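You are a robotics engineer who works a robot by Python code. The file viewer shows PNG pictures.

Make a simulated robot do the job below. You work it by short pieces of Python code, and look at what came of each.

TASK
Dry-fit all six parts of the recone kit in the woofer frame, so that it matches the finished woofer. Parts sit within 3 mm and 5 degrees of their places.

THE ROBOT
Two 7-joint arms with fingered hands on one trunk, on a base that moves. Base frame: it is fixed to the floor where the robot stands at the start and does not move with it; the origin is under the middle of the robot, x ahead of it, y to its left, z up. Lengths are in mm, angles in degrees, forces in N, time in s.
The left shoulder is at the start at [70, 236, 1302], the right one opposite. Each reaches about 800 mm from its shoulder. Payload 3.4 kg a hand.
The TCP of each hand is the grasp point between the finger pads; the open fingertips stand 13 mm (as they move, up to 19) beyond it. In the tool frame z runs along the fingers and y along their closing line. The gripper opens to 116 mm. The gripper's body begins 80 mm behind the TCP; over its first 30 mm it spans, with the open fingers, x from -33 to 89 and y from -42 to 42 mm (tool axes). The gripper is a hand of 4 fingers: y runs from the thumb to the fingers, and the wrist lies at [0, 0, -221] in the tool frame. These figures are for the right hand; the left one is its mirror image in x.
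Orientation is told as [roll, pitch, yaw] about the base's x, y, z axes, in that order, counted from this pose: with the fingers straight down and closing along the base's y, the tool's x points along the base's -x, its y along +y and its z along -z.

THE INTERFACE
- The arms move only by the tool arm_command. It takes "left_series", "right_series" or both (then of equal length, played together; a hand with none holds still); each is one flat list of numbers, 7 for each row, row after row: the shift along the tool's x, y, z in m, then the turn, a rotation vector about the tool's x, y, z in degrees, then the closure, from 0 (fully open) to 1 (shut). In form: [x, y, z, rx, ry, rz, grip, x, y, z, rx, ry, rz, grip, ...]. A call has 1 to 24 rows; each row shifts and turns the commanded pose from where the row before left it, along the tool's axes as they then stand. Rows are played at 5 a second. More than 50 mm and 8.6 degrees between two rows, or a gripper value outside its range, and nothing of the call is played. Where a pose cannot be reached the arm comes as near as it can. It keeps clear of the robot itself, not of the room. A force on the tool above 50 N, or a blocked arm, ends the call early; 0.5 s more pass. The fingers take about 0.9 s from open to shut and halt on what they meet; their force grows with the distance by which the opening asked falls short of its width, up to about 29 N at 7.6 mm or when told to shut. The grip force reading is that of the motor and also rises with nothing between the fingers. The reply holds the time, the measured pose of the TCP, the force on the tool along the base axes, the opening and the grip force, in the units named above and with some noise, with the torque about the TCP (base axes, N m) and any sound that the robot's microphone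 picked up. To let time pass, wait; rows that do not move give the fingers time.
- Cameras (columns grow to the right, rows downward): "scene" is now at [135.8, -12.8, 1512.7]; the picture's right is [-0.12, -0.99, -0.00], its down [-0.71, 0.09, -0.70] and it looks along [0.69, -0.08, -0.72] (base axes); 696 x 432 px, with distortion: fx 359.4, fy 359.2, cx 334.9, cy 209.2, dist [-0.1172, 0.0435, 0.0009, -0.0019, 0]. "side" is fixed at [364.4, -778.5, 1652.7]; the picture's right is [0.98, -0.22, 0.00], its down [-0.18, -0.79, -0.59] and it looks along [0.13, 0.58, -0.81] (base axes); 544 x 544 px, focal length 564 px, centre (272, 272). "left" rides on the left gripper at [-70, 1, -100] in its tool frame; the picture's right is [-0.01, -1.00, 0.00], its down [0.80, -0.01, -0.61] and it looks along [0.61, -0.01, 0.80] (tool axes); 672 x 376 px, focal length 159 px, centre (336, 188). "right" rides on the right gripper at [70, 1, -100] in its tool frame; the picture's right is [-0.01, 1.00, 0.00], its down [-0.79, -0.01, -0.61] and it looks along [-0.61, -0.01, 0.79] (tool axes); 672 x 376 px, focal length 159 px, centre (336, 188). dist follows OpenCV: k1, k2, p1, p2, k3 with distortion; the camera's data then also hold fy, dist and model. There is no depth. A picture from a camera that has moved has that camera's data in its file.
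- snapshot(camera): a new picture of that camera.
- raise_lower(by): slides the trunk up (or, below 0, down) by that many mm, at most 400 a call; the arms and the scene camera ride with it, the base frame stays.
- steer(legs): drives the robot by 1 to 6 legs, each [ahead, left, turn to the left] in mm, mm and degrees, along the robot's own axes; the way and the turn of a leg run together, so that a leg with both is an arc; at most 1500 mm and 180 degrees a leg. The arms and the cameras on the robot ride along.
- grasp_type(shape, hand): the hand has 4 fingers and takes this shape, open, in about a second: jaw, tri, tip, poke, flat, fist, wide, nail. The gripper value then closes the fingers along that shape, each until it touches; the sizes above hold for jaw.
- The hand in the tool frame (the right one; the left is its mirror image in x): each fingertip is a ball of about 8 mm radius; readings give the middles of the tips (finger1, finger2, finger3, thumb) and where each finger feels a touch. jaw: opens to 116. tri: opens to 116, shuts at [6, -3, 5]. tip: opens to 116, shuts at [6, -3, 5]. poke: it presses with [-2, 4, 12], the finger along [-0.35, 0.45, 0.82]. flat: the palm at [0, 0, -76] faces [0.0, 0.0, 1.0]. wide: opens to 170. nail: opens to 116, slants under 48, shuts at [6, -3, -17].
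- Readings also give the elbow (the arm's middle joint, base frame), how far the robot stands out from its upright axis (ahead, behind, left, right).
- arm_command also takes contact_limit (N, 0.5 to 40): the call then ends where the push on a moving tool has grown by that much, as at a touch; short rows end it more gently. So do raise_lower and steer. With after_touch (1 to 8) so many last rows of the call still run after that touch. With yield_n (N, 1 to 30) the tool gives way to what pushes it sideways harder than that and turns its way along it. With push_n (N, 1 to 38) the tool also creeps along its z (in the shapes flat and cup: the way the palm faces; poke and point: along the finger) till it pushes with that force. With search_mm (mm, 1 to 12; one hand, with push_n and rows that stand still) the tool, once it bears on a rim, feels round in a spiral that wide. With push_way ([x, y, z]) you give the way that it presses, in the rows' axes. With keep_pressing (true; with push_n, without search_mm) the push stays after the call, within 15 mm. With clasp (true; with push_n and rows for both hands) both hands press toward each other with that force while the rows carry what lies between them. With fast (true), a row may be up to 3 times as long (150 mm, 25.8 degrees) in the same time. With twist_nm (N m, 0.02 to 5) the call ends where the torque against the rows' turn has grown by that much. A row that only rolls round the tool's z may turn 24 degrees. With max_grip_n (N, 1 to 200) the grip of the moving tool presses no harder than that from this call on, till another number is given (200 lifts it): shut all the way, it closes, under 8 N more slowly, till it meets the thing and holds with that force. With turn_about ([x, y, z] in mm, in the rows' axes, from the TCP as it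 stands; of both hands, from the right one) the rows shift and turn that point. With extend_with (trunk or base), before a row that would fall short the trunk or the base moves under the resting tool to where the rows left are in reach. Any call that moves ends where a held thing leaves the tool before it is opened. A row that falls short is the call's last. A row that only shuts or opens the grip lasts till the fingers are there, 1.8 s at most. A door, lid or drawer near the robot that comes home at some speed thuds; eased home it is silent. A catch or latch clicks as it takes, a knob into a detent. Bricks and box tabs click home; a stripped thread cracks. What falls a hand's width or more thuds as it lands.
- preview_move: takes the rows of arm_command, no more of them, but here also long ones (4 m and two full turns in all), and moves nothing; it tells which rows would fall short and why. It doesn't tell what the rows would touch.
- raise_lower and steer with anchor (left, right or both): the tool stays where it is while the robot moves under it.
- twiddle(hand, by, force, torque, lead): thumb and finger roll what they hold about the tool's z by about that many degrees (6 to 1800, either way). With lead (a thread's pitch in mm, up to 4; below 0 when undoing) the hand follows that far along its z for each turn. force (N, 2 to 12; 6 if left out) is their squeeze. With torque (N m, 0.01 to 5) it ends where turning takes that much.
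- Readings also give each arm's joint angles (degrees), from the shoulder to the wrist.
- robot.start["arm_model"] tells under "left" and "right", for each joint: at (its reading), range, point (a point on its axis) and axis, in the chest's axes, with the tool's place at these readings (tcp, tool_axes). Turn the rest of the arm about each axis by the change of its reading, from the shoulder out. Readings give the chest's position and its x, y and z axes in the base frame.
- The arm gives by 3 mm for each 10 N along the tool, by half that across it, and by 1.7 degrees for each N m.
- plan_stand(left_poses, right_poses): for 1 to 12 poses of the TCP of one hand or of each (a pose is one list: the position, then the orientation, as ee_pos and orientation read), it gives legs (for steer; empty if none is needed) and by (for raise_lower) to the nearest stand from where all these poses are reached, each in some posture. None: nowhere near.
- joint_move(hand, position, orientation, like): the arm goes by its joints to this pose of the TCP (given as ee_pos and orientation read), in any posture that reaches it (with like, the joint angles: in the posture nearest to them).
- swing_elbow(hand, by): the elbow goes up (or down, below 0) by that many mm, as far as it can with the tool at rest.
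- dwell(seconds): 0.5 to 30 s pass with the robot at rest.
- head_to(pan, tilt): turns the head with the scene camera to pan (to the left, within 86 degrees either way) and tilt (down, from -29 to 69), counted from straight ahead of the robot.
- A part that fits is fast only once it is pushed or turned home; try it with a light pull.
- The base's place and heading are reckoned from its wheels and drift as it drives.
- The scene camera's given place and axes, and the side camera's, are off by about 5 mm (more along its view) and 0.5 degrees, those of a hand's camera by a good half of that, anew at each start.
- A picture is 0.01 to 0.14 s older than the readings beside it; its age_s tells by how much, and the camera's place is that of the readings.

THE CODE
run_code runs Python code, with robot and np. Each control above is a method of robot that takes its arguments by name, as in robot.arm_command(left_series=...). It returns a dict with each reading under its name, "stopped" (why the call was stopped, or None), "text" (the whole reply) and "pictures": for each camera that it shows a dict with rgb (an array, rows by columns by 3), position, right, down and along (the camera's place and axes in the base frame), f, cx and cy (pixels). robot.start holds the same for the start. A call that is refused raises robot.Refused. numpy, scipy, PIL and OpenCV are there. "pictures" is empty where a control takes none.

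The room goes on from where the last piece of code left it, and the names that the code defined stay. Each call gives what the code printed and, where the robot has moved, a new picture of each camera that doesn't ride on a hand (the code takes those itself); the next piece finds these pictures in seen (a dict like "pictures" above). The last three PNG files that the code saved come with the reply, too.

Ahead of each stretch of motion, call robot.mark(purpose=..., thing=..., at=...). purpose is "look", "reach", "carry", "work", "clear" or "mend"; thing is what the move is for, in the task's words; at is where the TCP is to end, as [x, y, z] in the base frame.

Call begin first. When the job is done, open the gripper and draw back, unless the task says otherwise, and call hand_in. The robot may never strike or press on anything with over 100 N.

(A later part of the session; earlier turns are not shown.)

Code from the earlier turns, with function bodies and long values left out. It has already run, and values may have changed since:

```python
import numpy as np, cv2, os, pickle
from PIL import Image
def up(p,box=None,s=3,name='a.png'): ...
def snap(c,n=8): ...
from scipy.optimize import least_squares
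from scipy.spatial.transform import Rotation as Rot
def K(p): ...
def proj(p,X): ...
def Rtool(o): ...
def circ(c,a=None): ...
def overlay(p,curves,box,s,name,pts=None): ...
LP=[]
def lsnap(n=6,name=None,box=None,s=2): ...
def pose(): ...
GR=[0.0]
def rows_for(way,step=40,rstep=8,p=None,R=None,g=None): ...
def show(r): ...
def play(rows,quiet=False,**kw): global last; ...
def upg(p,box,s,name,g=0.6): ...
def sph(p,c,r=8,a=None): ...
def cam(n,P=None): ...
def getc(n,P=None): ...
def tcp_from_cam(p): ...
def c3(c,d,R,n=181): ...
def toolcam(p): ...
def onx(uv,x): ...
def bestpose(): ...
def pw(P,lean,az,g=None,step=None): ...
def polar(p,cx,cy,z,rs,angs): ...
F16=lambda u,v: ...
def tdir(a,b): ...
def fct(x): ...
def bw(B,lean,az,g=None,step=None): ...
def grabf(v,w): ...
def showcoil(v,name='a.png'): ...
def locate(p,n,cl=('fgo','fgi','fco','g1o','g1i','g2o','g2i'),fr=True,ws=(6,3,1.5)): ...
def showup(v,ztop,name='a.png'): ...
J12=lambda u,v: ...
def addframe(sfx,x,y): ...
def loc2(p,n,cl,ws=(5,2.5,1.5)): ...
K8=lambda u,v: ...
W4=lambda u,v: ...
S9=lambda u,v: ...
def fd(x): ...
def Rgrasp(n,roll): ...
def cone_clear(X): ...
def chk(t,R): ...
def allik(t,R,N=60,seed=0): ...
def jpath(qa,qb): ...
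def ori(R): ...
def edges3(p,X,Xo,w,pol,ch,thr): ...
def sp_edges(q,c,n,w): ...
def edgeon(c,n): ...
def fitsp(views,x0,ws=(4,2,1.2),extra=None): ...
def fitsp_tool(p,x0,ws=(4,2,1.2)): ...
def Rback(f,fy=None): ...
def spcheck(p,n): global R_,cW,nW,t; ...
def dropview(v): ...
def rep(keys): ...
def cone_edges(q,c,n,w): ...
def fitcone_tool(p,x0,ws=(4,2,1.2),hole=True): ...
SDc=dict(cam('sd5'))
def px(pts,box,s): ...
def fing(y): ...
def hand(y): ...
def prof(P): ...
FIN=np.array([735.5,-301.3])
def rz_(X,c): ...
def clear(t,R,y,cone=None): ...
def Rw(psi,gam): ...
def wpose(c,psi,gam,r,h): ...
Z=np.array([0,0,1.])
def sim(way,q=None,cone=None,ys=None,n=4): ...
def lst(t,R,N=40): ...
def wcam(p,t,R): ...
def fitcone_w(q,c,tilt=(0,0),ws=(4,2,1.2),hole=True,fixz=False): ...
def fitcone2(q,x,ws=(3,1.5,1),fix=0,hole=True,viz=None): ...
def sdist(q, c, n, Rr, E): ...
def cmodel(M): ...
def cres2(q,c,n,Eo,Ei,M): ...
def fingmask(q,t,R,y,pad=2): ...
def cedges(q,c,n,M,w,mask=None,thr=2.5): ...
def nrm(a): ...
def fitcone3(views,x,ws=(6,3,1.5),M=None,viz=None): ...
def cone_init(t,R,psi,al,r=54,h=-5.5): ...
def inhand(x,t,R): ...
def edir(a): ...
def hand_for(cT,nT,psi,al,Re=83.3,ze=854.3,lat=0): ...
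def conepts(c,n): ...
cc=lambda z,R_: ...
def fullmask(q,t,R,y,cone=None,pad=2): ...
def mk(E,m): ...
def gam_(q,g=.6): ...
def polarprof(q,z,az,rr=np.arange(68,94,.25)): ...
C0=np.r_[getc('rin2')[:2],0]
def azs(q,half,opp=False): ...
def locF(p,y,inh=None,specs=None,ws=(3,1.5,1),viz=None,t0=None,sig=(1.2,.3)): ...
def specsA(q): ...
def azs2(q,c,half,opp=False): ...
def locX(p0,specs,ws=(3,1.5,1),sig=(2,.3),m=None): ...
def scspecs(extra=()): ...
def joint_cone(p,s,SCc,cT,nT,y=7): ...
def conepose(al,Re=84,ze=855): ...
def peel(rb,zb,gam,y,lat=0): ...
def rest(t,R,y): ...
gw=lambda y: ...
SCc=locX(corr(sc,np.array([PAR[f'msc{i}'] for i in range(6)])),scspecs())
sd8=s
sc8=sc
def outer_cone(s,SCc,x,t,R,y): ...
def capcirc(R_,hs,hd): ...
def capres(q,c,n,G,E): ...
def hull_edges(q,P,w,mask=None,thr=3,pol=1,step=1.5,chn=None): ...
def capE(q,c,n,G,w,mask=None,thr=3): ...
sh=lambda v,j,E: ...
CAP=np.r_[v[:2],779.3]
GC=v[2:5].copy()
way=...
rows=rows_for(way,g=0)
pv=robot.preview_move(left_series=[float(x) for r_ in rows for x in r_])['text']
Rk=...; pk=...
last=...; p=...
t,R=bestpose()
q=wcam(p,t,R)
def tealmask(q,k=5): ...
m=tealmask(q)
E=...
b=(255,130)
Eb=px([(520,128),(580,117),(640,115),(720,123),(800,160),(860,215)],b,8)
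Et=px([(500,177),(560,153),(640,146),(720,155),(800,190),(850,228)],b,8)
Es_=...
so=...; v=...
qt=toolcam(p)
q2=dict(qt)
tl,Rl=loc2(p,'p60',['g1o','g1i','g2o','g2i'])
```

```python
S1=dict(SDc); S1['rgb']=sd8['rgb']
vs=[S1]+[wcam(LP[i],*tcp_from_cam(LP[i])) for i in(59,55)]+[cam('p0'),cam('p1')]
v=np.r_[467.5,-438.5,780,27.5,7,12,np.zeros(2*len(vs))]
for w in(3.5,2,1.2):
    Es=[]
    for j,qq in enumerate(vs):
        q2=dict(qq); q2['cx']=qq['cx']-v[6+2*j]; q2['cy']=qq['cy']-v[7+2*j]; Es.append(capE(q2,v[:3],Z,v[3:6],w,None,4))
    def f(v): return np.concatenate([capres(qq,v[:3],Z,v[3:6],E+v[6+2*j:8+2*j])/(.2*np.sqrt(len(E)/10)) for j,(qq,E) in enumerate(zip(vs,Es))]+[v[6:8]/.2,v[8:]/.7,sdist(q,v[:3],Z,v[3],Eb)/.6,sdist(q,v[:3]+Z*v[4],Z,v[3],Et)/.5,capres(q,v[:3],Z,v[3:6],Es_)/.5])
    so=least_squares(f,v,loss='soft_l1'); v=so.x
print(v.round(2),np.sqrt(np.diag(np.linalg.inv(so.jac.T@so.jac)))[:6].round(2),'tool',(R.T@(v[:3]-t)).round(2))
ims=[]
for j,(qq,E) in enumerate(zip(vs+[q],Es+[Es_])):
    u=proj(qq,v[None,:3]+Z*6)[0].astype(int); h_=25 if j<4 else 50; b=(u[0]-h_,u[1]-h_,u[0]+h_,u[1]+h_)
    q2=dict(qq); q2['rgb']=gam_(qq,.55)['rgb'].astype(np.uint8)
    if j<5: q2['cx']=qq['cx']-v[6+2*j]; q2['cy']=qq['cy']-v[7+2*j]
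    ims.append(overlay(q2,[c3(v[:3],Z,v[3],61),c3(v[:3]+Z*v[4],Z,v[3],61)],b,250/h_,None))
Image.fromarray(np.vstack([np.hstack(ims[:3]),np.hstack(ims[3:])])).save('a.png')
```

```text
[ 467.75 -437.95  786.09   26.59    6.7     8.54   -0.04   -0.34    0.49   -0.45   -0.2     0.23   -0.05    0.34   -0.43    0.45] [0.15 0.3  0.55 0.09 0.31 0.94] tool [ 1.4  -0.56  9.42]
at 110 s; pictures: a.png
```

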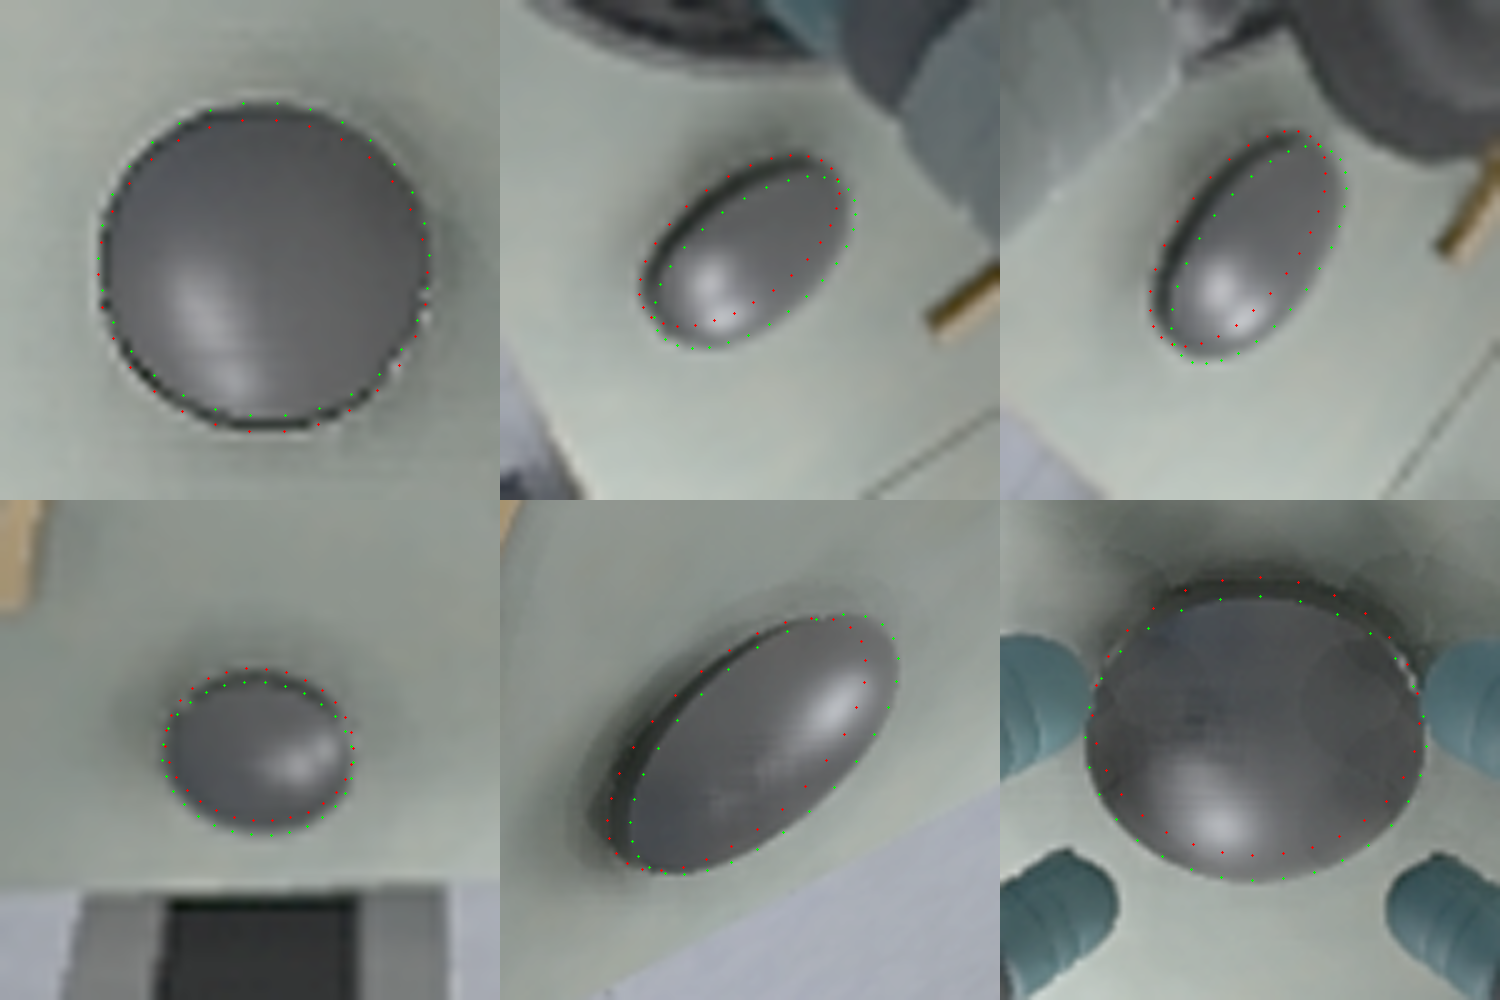

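```python
CAP=v[:3].copy(); GC=v[3:6].copy()
ims=[]; lab=[]
for i,pp_ in enumerate(LP):
    if i in(4,6,7,11,24,38,39,44,45,47,53): continue
    qq=wcam(pp_,*tcp_from_cam(pp_)); d=CAP-qq['position']
    if d@qq['along']<30: continue
    u=proj(qq,CAP[None]+Z*4)[0]; el=np.degrees(np.arctan2(-d[2],np.hypot(d[0],d[1])))
    if 5<u[0]<667 and 5<u[1]<270 and el<36:
        h_=max(12,int(45*qq['f']/(d@qq['along']))); im=cv2.getRectSubPix(gam_(qq,.6)['rgb'].astype(np.uint8),(2*h_,2*h_),(float(u[0]),float(u[1])))
        im=cv2.resize(im,(240,240),interpolation=cv2.INTER_CUBIC); cv2.putText(im,f'{i} el{el:.0f}',(3,16),0,.55,(255,0,0),1); ims.append(im)
while len(ims)%6: ims.append(ims[0]*0)
Image.fromarray(np.vstack([np.hstack(ims[i:i+6]) for i in range(0,len(ims),6)])).save('a.png')
vs=[S1,SCc,cam('p0'),cam('p1'),cam('p26'),cam('p25'),cam('p36')]; vs[1]=dict(SCc); vs[1]['rgb']=sc8['rgb']
w_=np.r_[FIN,833.]; ims=[]
for w in(3,2,1.2):
    Es=[capE(qq,w_,Z,GC,w,None,2.5) for qq in vs]
    so=least_squares(lambda x: np.concatenate([capres(qq,x,Z,GC,E)/.3 for qq,E in zip(vs,Es) if len(E)>8]),w_,loss='cauchy'); w_=so.x
print(w_.round(2),[len(E) for E in Es],np.median(np.abs(so.fun))*.3)
for qq in vs[:6]:
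    u=proj(qq,w_[None]+Z*6)[0].astype(int); h_=int(np.clip(42*qq['f']/((w_-qq['position'])@qq['along']),20,60)); b=(max(0,u[0]-h_),max(0,u[1]-h_),max(0,u[0]-h_)+2*h_,max(0,u[1]-h_)+2*h_)
    q2=dict(qq); q2['rgb']=gam_(qq,.55)['rgb'].astype(np.uint8)
    ims.append(cv2.resize(overlay(q2,[c3(w_,Z,GC[0],61),c3(w_+Z*GC[1],Z,GC[0],61)],b,240/h_,None),(480,480)))
Image.fromarray(np.vstack([np.hstack(ims[:3]),np.hstack(ims[3:])])).save('b.png')
```

```text
[ 735.44 -301.4   833.98] [62, 53, 75, 25, 18, 0, 59] 0.13960025012624713
at 110 s; pictures: a.png, b.png
```

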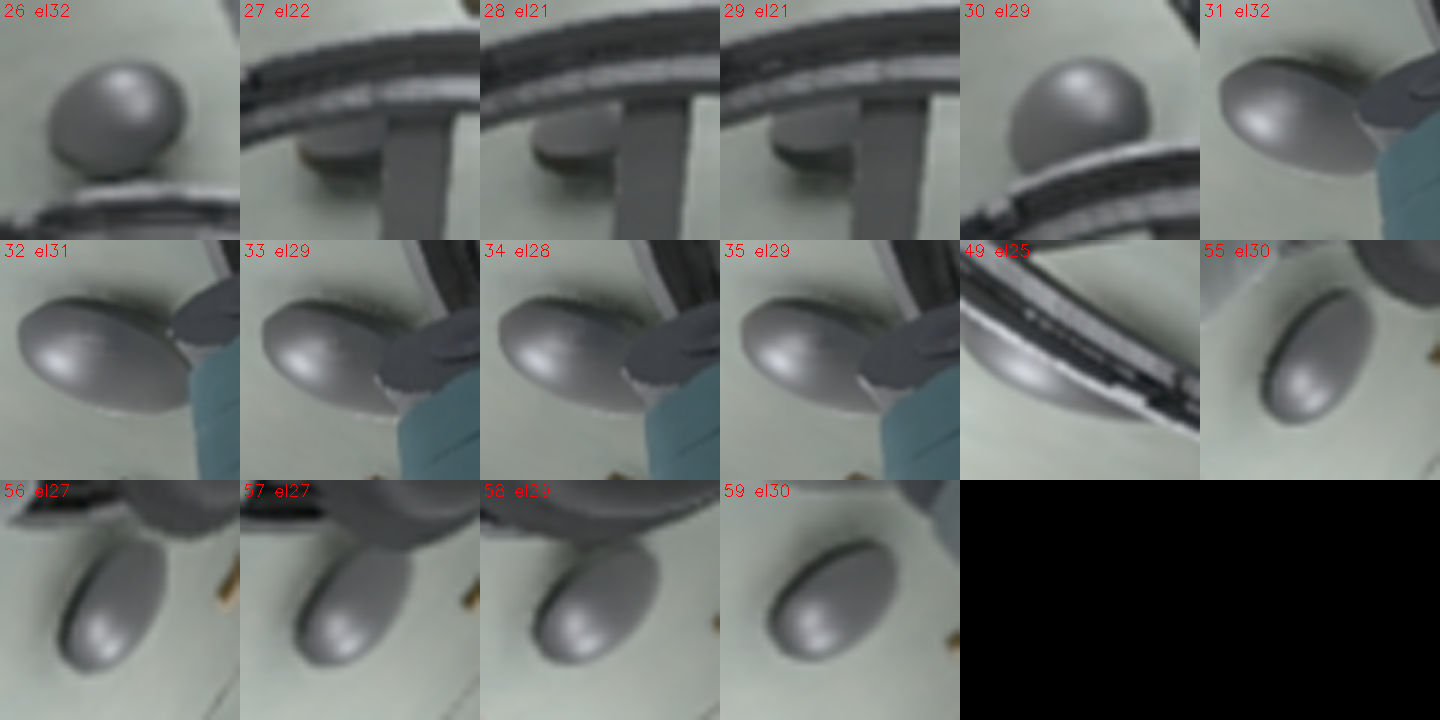

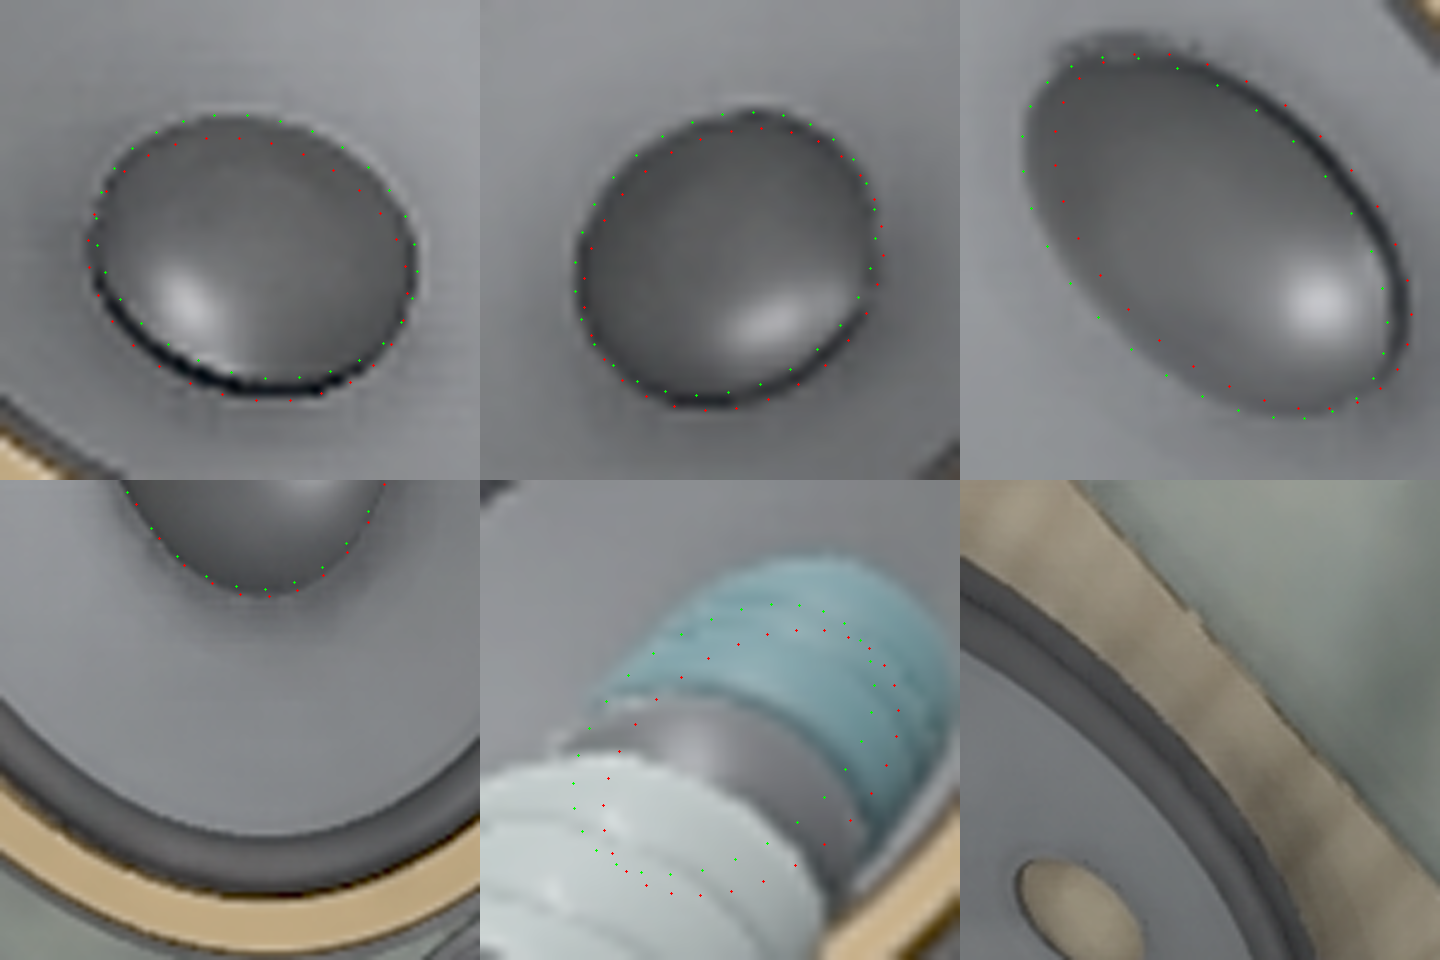

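```python
robot.mark(purpose='reach',thing='dust cap',at=[467.7,-438,795.3])
last=robot.grasp_type(shape='jaw',hand='left'); GR[0]=0; show(last)
rows=[[0.0007,-0.0003,0,0,0,0,0.25],[0.0007,-0.0002,0.0003,0,0,0,0.5],[0,0,0,0,0,0,0.56],[0,0,0,0,0,0,0.72],[0,0,0,0,0,0,0.72],[0,0,0,0,0,0,0.72]]
play(rows,max_grip_n=6)
p=lsnap(1); upg(p,(255,110,420,240),8,'a.png',.5)
```

```text
stopped None
time 111.0
left_ee_pos [468.3, -435.9, 795.5]
left_orientation [0.1, 0.0, 72.9]
left_wrist_force [0.0, 0.3, -0.5]
left_wrist_torque [-0.01, 0.01, 0.0]
left_width 113.2
left_grasp_force 0.1
left_fingertips [[-19.3, 63.1, 5.6], [19.4, 63.0, 5.0], [19.4, -63.1, 4.9], [-17.4, -65.8, 5.3]]
left_joint angles [31.9, 9.9, -91.1, 81.8, 33.3, -74.0, -98.2]
elbow uv [ 518.  -20. 1124.] chest [215.2, -329.0, 1356.3]
stopped None
time 114.3
left_ee_pos [467.9, -438.1, 794.9]
left_orientation [0.1, 0.0, 72.9]
left_wrist_force [1.0, 0.7, -0.3]
left_wrist_torque [-0.01, 0.0, 0.02]
left_width 37.6
left_grasp_force 6.1
left_fingertips [[-18.8, 22.2, 4.1], [18.8, 25.8, 4.3], [18.6, -22.4, 5.0], [-18.8, -27.4, 3.7]]
left_joint angles [32.0, 9.6, -91.1, 81.4, 33.4, -74.0, -98.2]
elbow uv [ 516.  -21. 1125.] chest [215.2, -329.0, 1356.3]
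>> left_mean force: [0.18, -0.22, 0.04]
>> left_touch: [[-17.4, 19.7, 2.9], [16.8, 19.9, 4.5], [16.4, -20.9, 4.2], [-15.8, -22.1, 3.9]]
>> left joints allow a turn about the tool's z of: [100.0, -200.0]
LP 61 [ 488.  -371.4  894.5] [0. 0. 0.]
at 114 s; pictures: scene, side, a.png
```

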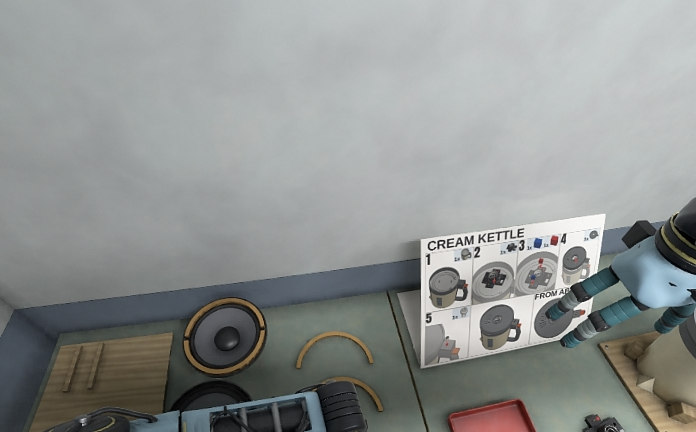

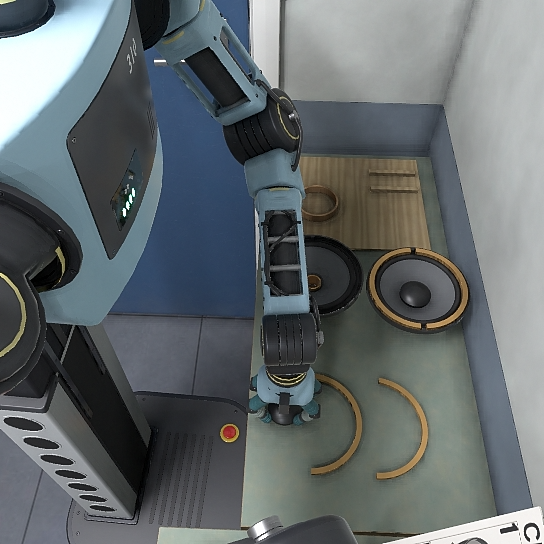

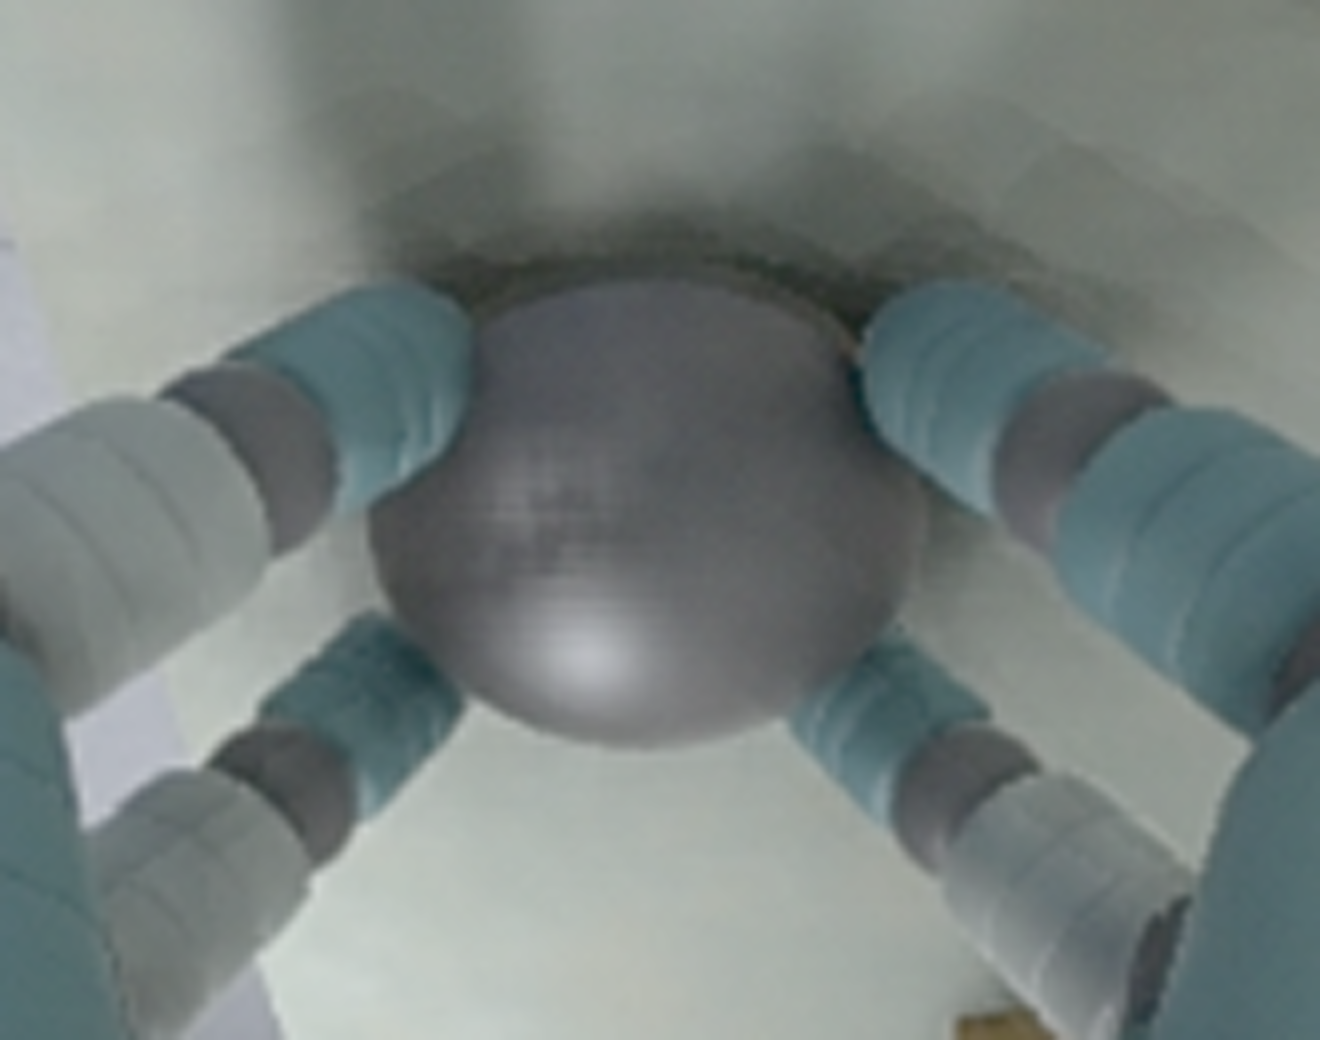

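```python
p61=p
robot.mark(purpose='carry',thing='dust cap',at=[567.6,-234.2,851])
play([[0,0,-0.006,0,0,0,0.72],[0,0,-0.014,0,0,0,0.72]],max_grip_n=4)
p=lsnap(1); upg(p,(255,110,420,240),8,'a.png',.5)
```

```text
stopped None
time 115.3
left_ee_pos [468.4, -439.3, 815.7]
left_orientation [0.1, 0.0, 73.0]
left_wrist_force [-0.1, 0.7, 0.8]
left_wrist_torque [0.02, 0.0, -0.02]
left_width 37.5
left_grasp_force 4.2
left_fingertips [[-17.8, 22.9, 4.3], [18.8, 25.8, 4.3], [18.6, -23.9, 3.5], [-17.8, -27.9, 5.2]]
left_joint angles [33.1, 10.9, -90.4, 86.1, 34.0, -77.3, -97.2]
elbow uv [ 524.  -14. 1127.] chest [215.3, -328.9, 1356.2]
>> left_touch: [[-16.2, 19.9, 4.3], [16.2, 20.6, 4.3], [17.0, -21.0, 4.0], [-16.3, -21.9, 5.6]]
>> left joints allow a turn about the tool's z of: [100.0, -200.0]
LP 62 [ 488.3 -372.8  914.8] [0. 0. 0.]
at 115 s; pictures: scene, side, a.png
```

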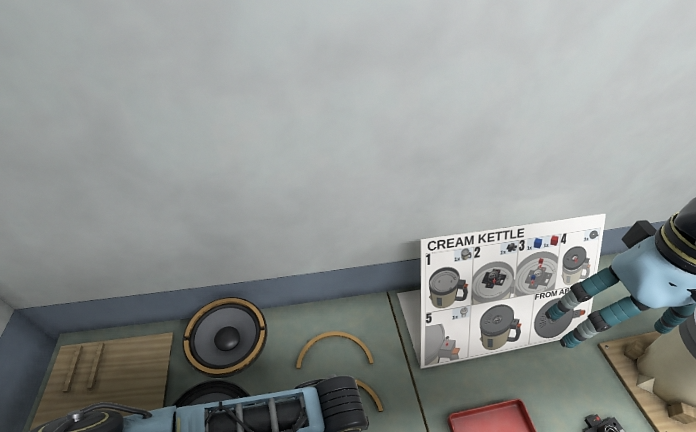

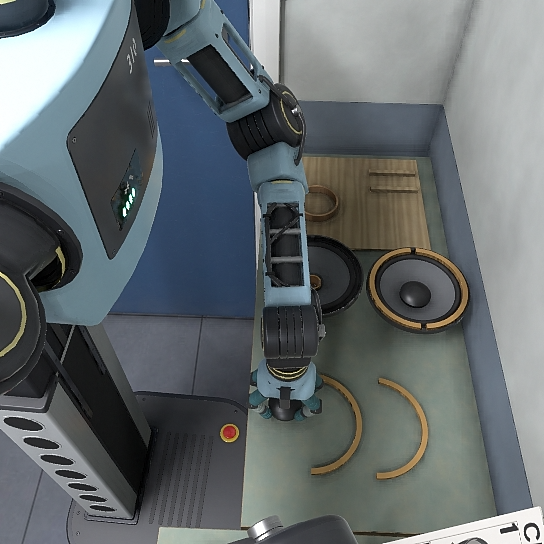

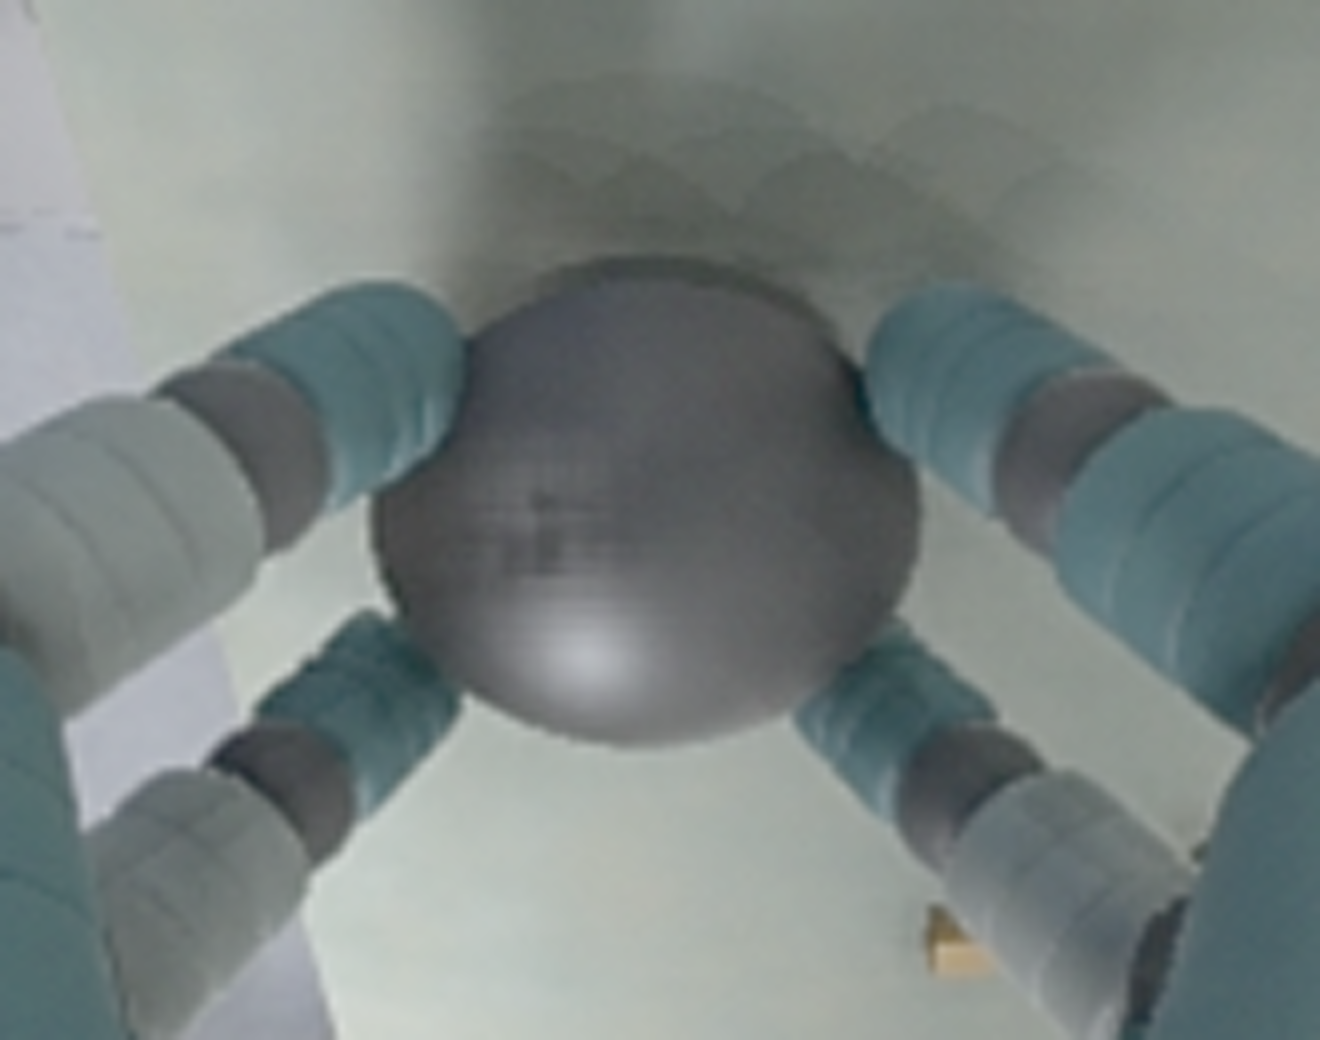

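```python
def capin(p,x0,tilt=False,viz=False):
    qt=toolcam(p); m=tealmask(qt,7); x=np.array(x0,float)
    for w in(2,1.2):
        n=-nrm(x[3:]); E=capE(qt,x[:3],n,GC,w,m,2.5)
        so=least_squares(lambda x: np.r_[capres(qt,x[:3],-nrm(x[3:]),GC,E)/.25,x[3:]/(2 if tilt else .05)],x,loss='cauchy'); x=so.x
    print('cap in tool',x.round(2),len(E),(np.median(np.abs(so.fun))*.25).round(2))
    if viz:
        q2=dict(qt); q2['rgb']=gam_(qt,.5)['rgb'].astype(np.uint8); n=-nrm(x[3:]); overlay(q2,[c3(x[:3],n,GC[0],91),c3(x[:3]+n*GC[1],n,GC[0],91)],(255,110,420,240),7,'a.png',pts=E)
    return x
xk=capin(p61,[0,-.8,8.7,0,0]); xk=capin(p,xk); capin(p,xk,True)
t,R=pose(); tgt=C0+Z*(834+8+9)-Rtool([0,0,73])@xk[:3]
way=[(t+[8,22,45],73,None,30),(np.array([505,-350,890.]),73,None,40),(tgt+[-12,-22,32],73,None,40),(tgt+[0,0,16],73,None,25),(tgt,73,None,12)]
rows=rows_for(way); pv=robot.preview_move(left_series=[float(x) for r_ in rows for x in r_])['text']; print(len(rows),pv,tgt)
assert pv.startswith('every row')
robot.mark(purpose='carry',thing='dust cap',at=[float(x) for x in tgt-Z*9])
play(rows)
p=lsnap(4,'a.png',None,2); s=snap('side',6); upg(s,(250,220,380,330),8,'b.png',.8)
```

```text
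cap in tool [-1.16 -0.64  8.73  0.01 -0.  ] 36 0.18
cap in tool [-0.6  -0.91  9.44  0.    0.  ] 53 0.1
cap in tool [-0.65 -0.95  9.37 -0.1   0.82] 54 0.1
11 every row is in reach
left fingertips at the last pose, as now bent (base frame): [[549.0, -207.0, 857.0], [535.0, -242.0, 857.0], [583.0, -257.0, 857.0], [598.0, -223.0, 856.0]] [ 566.5149575  -234.52128443  860.43982508]
stopped None
time 118.1
left_ee_pos [565.9, -231.2, 860.6]
left_orientation [0.1, -0.2, 72.9]
left_wrist_force [-0.1, -0.3, -0.2]
left_wrist_torque [-0.02, 0.0, 0.04]
left_width 37.5
left_grasp_force 3.8
left_fingertips [[-17.8, 22.9, 4.3], [18.8, 25.8, 4.3], [18.6, -23.9, 3.5], [-17.8, -27.9, 5.2]]
left_joint angles [35.9, 55.0, -84.7, 114.1, 43.8, -68.8, -112.5]
elbow uv [ 492.  171. 1213.] chest [215.5, -329.0, 1356.6]
>> left_touch: [[-15.5, 20.1, 3.5], [15.7, 20.1, 3.6], [17.5, -20.8, 4.2], [-15.6, -22.0, 4.9]]
>> left joints allow a turn about the tool's z of: [70.0, -350.0]
LP 63 [ 585.1 -165.5  960.4] [0. 0. 0.]
at 118 s; pictures: scene, side, a.png, b.png
```

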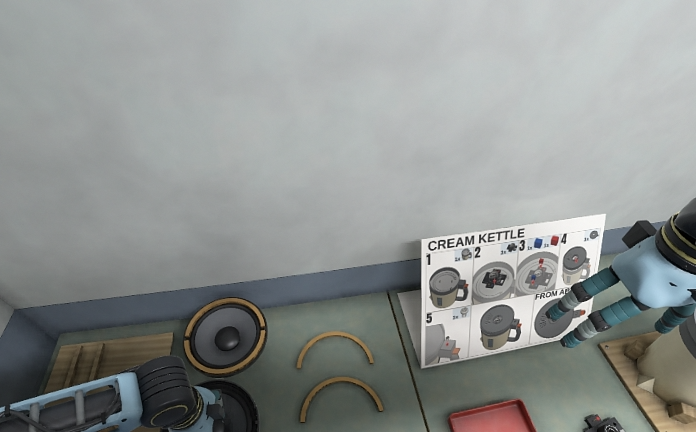

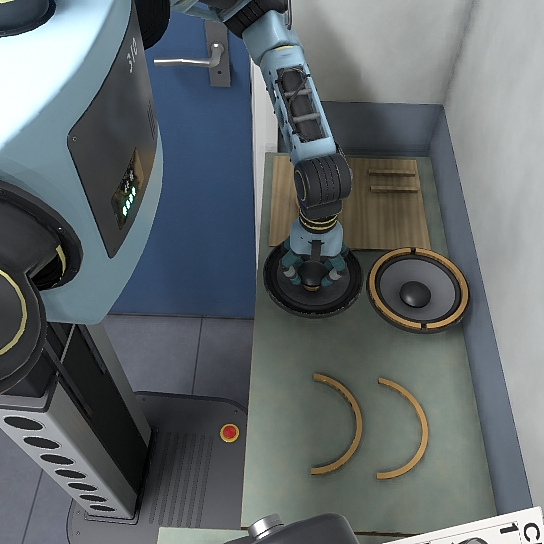

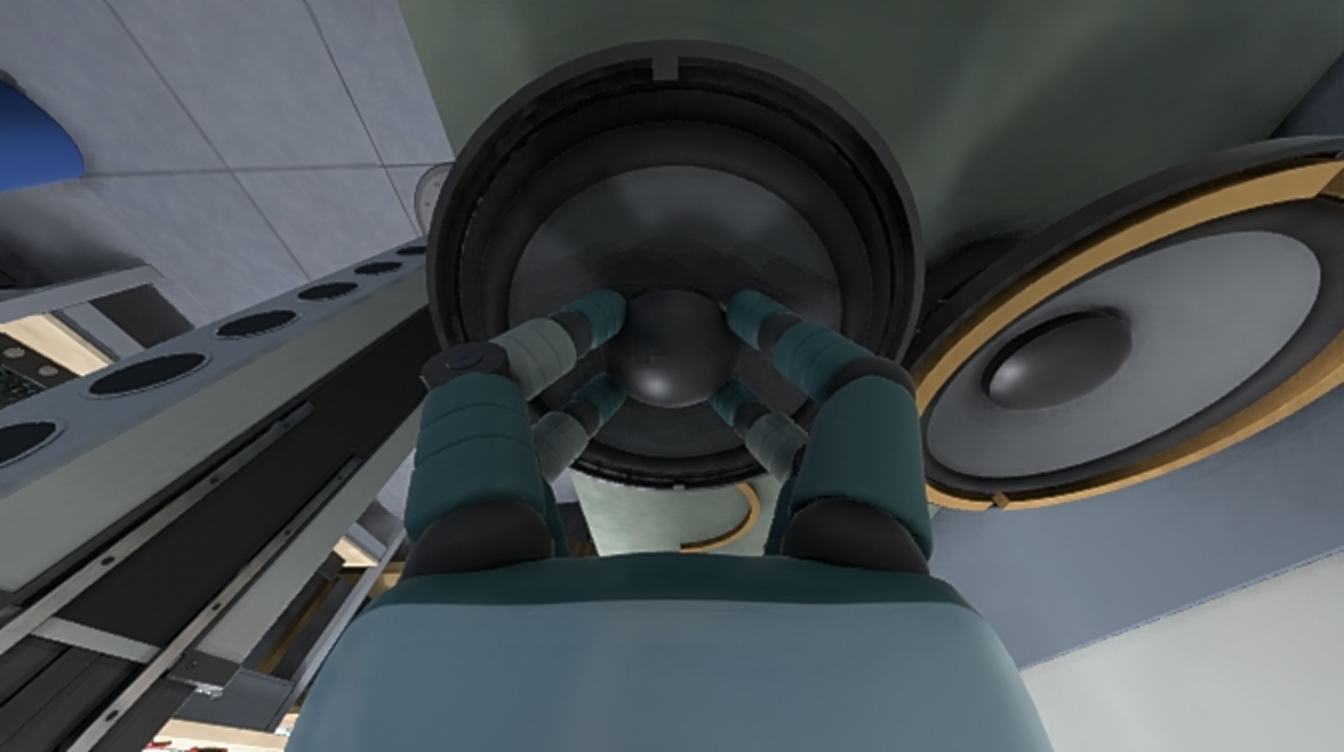

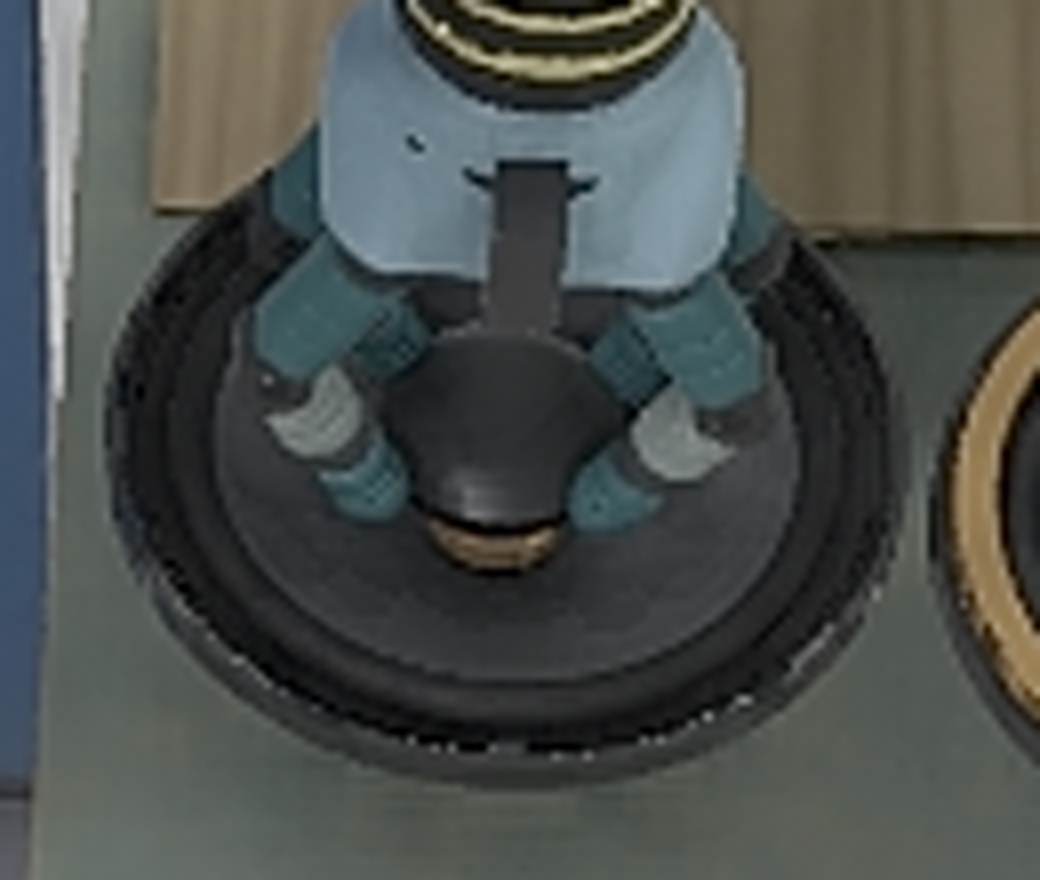

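```python
xk=capin(p,xk)
def specsB(q):
    return [([*C0[:2],859.5,87.95],np.r_[azs(q,52),azs(q,28,True)],1,None,2.5,1),([*C0[:2],855.0,63.67],np.r_[azs(q,85),azs(q,40,True)],-1,None,2,1),
        (getc('fgo'),azs2(q,FIN,100,True),-1,[.6,.4,-.3],10,.4),(getc('fco'),azs2(q,FIN,110,True),-1,None,5,.4)]
t,R=locF(p,25,None,specsB,viz=((200,10,672,270),3),t0=bestpose(),sig=(1,.2))
print('cap base',(t+R@xk[:3]-C0).round(2),'readings',(bestpose()[0]+bestpose()[1]@xk[:3]-C0).round(2),ori(R))
S1=dict(SDc); S1['rgb']=gam_(s,.7)['rgb'].astype(np.uint8); c=t+R@xk[:3]
overlay(S1,[c3(c,Z,GC[0],91),c3(c+Z*GC[1],Z,GC[0],91),circ(getc('ct2o'))],(288,252,338,297),20,'b.png');
```

```text
cap in tool [ 0.36 -0.92 12.22 -0.01  0.  ] 42 0.15
loc [ 0.14 -0.61  1.42 -0.04  0.15  0.19] [0.07 0.06 0.14 0.1  0.06 0.07] [(88, 54, -0.32, 0.39), (64, 74, 0.32, 0.32), (83, 38, 0.49, 0.5), (64, 74, -0.39, 0.46)]
cap base [ -1.1    1.37 849.54] readings [ -1.21   1.99 848.13] [0.22557476796274273, -0.16946043925918516, 73.11861442696403]
at 118 s; pictures: a.png, b.png
```

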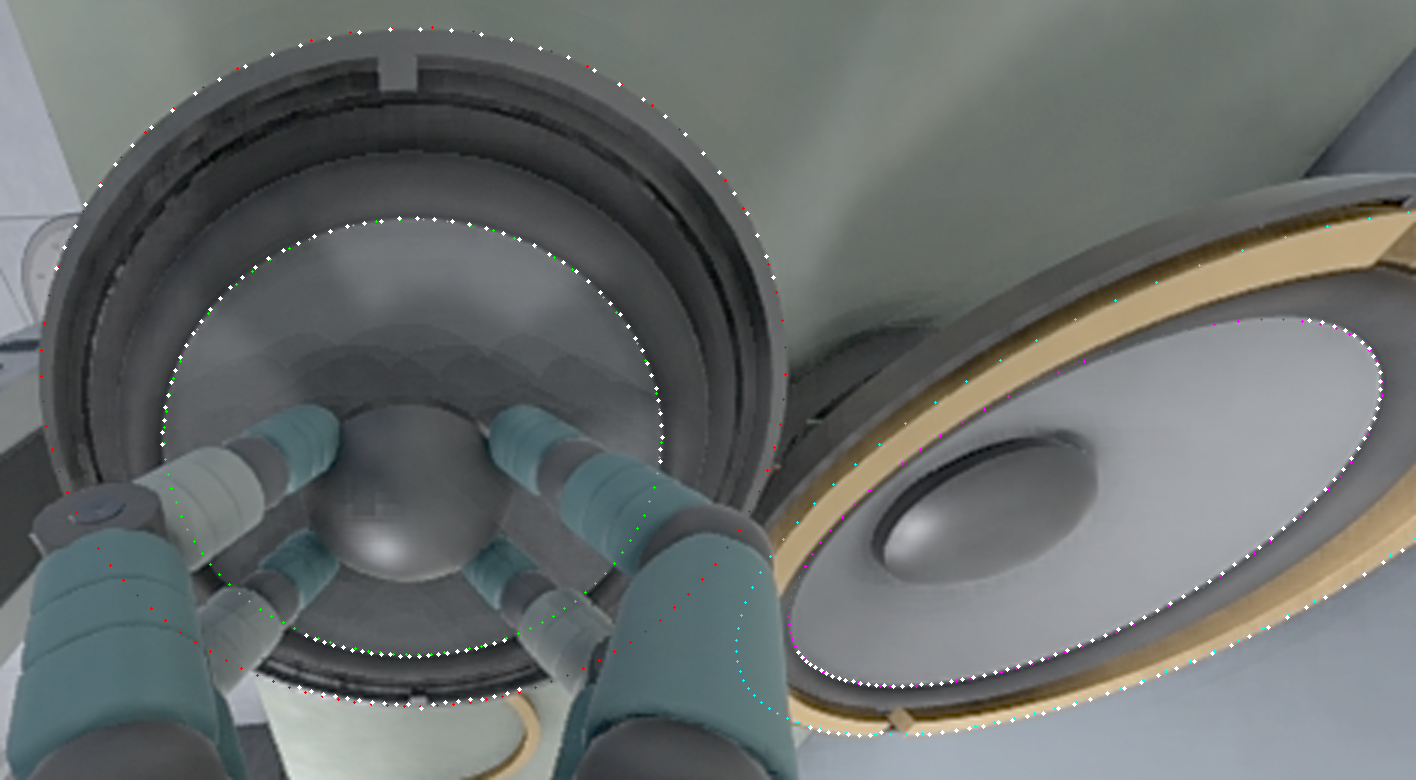

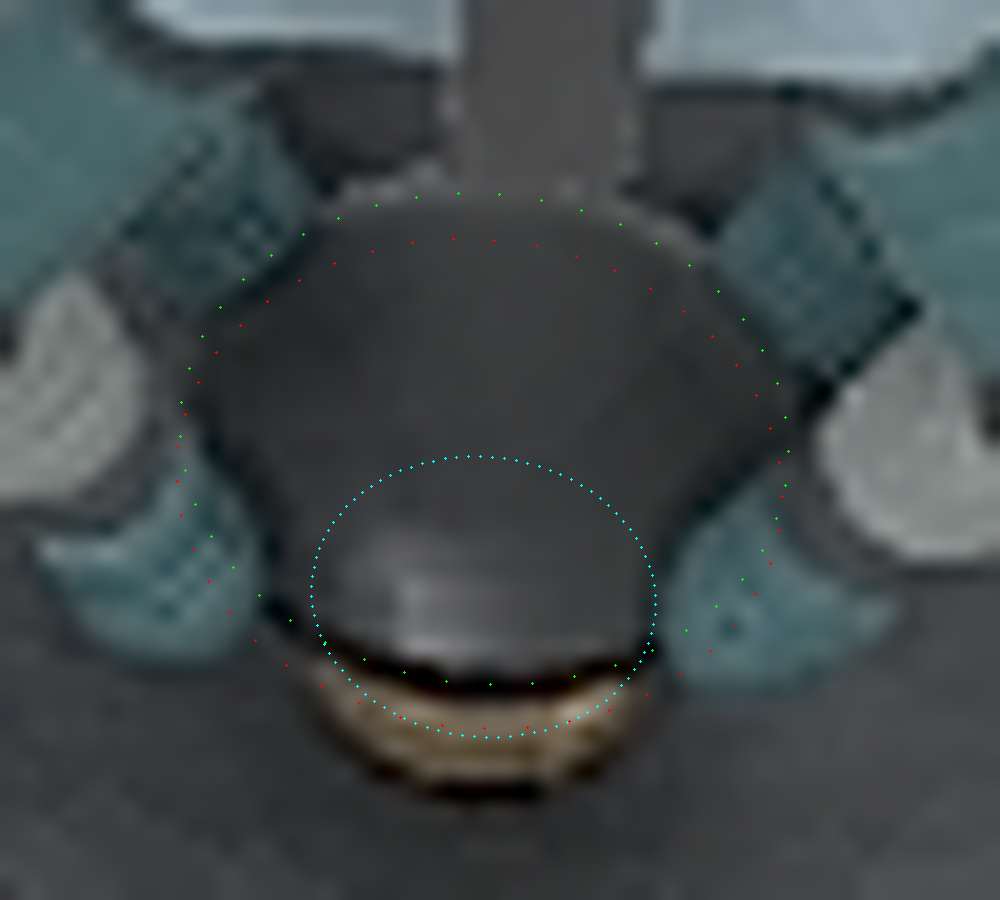

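```python
xk0=np.array([-.6,-.91,9.44,0,0]); ims=[]
for pp_ in(LP[62],p):
    qt=toolcam(pp_); q2=dict(qt); g_=gam_(qt,.5)['rgb']; q2['rgb']=np.clip((g_-60)*2.2,0,255).astype(np.uint8)
    ims.append(overlay(q2,[c3(xk0[:3],-Z,GC[0],61),c3(xk0[:3]-Z*GC[1],-Z,GC[0],61)],(292,132,382,212),8,None))
Image.fromarray(np.hstack(ims)).save('a.png')
c=t+R@xk0[:3]; print(c-C0)
overlay(S1,[c3(c,Z,GC[0],91),c3(c+Z*GC[1],Z,GC[0],91),circ(getc('ct2o'))],(288,252,338,297),20,'b.png');
```

```text
[ -0.82296176   2.27972648 852.31954776]
at 118 s; pictures: a.png, b.png
```

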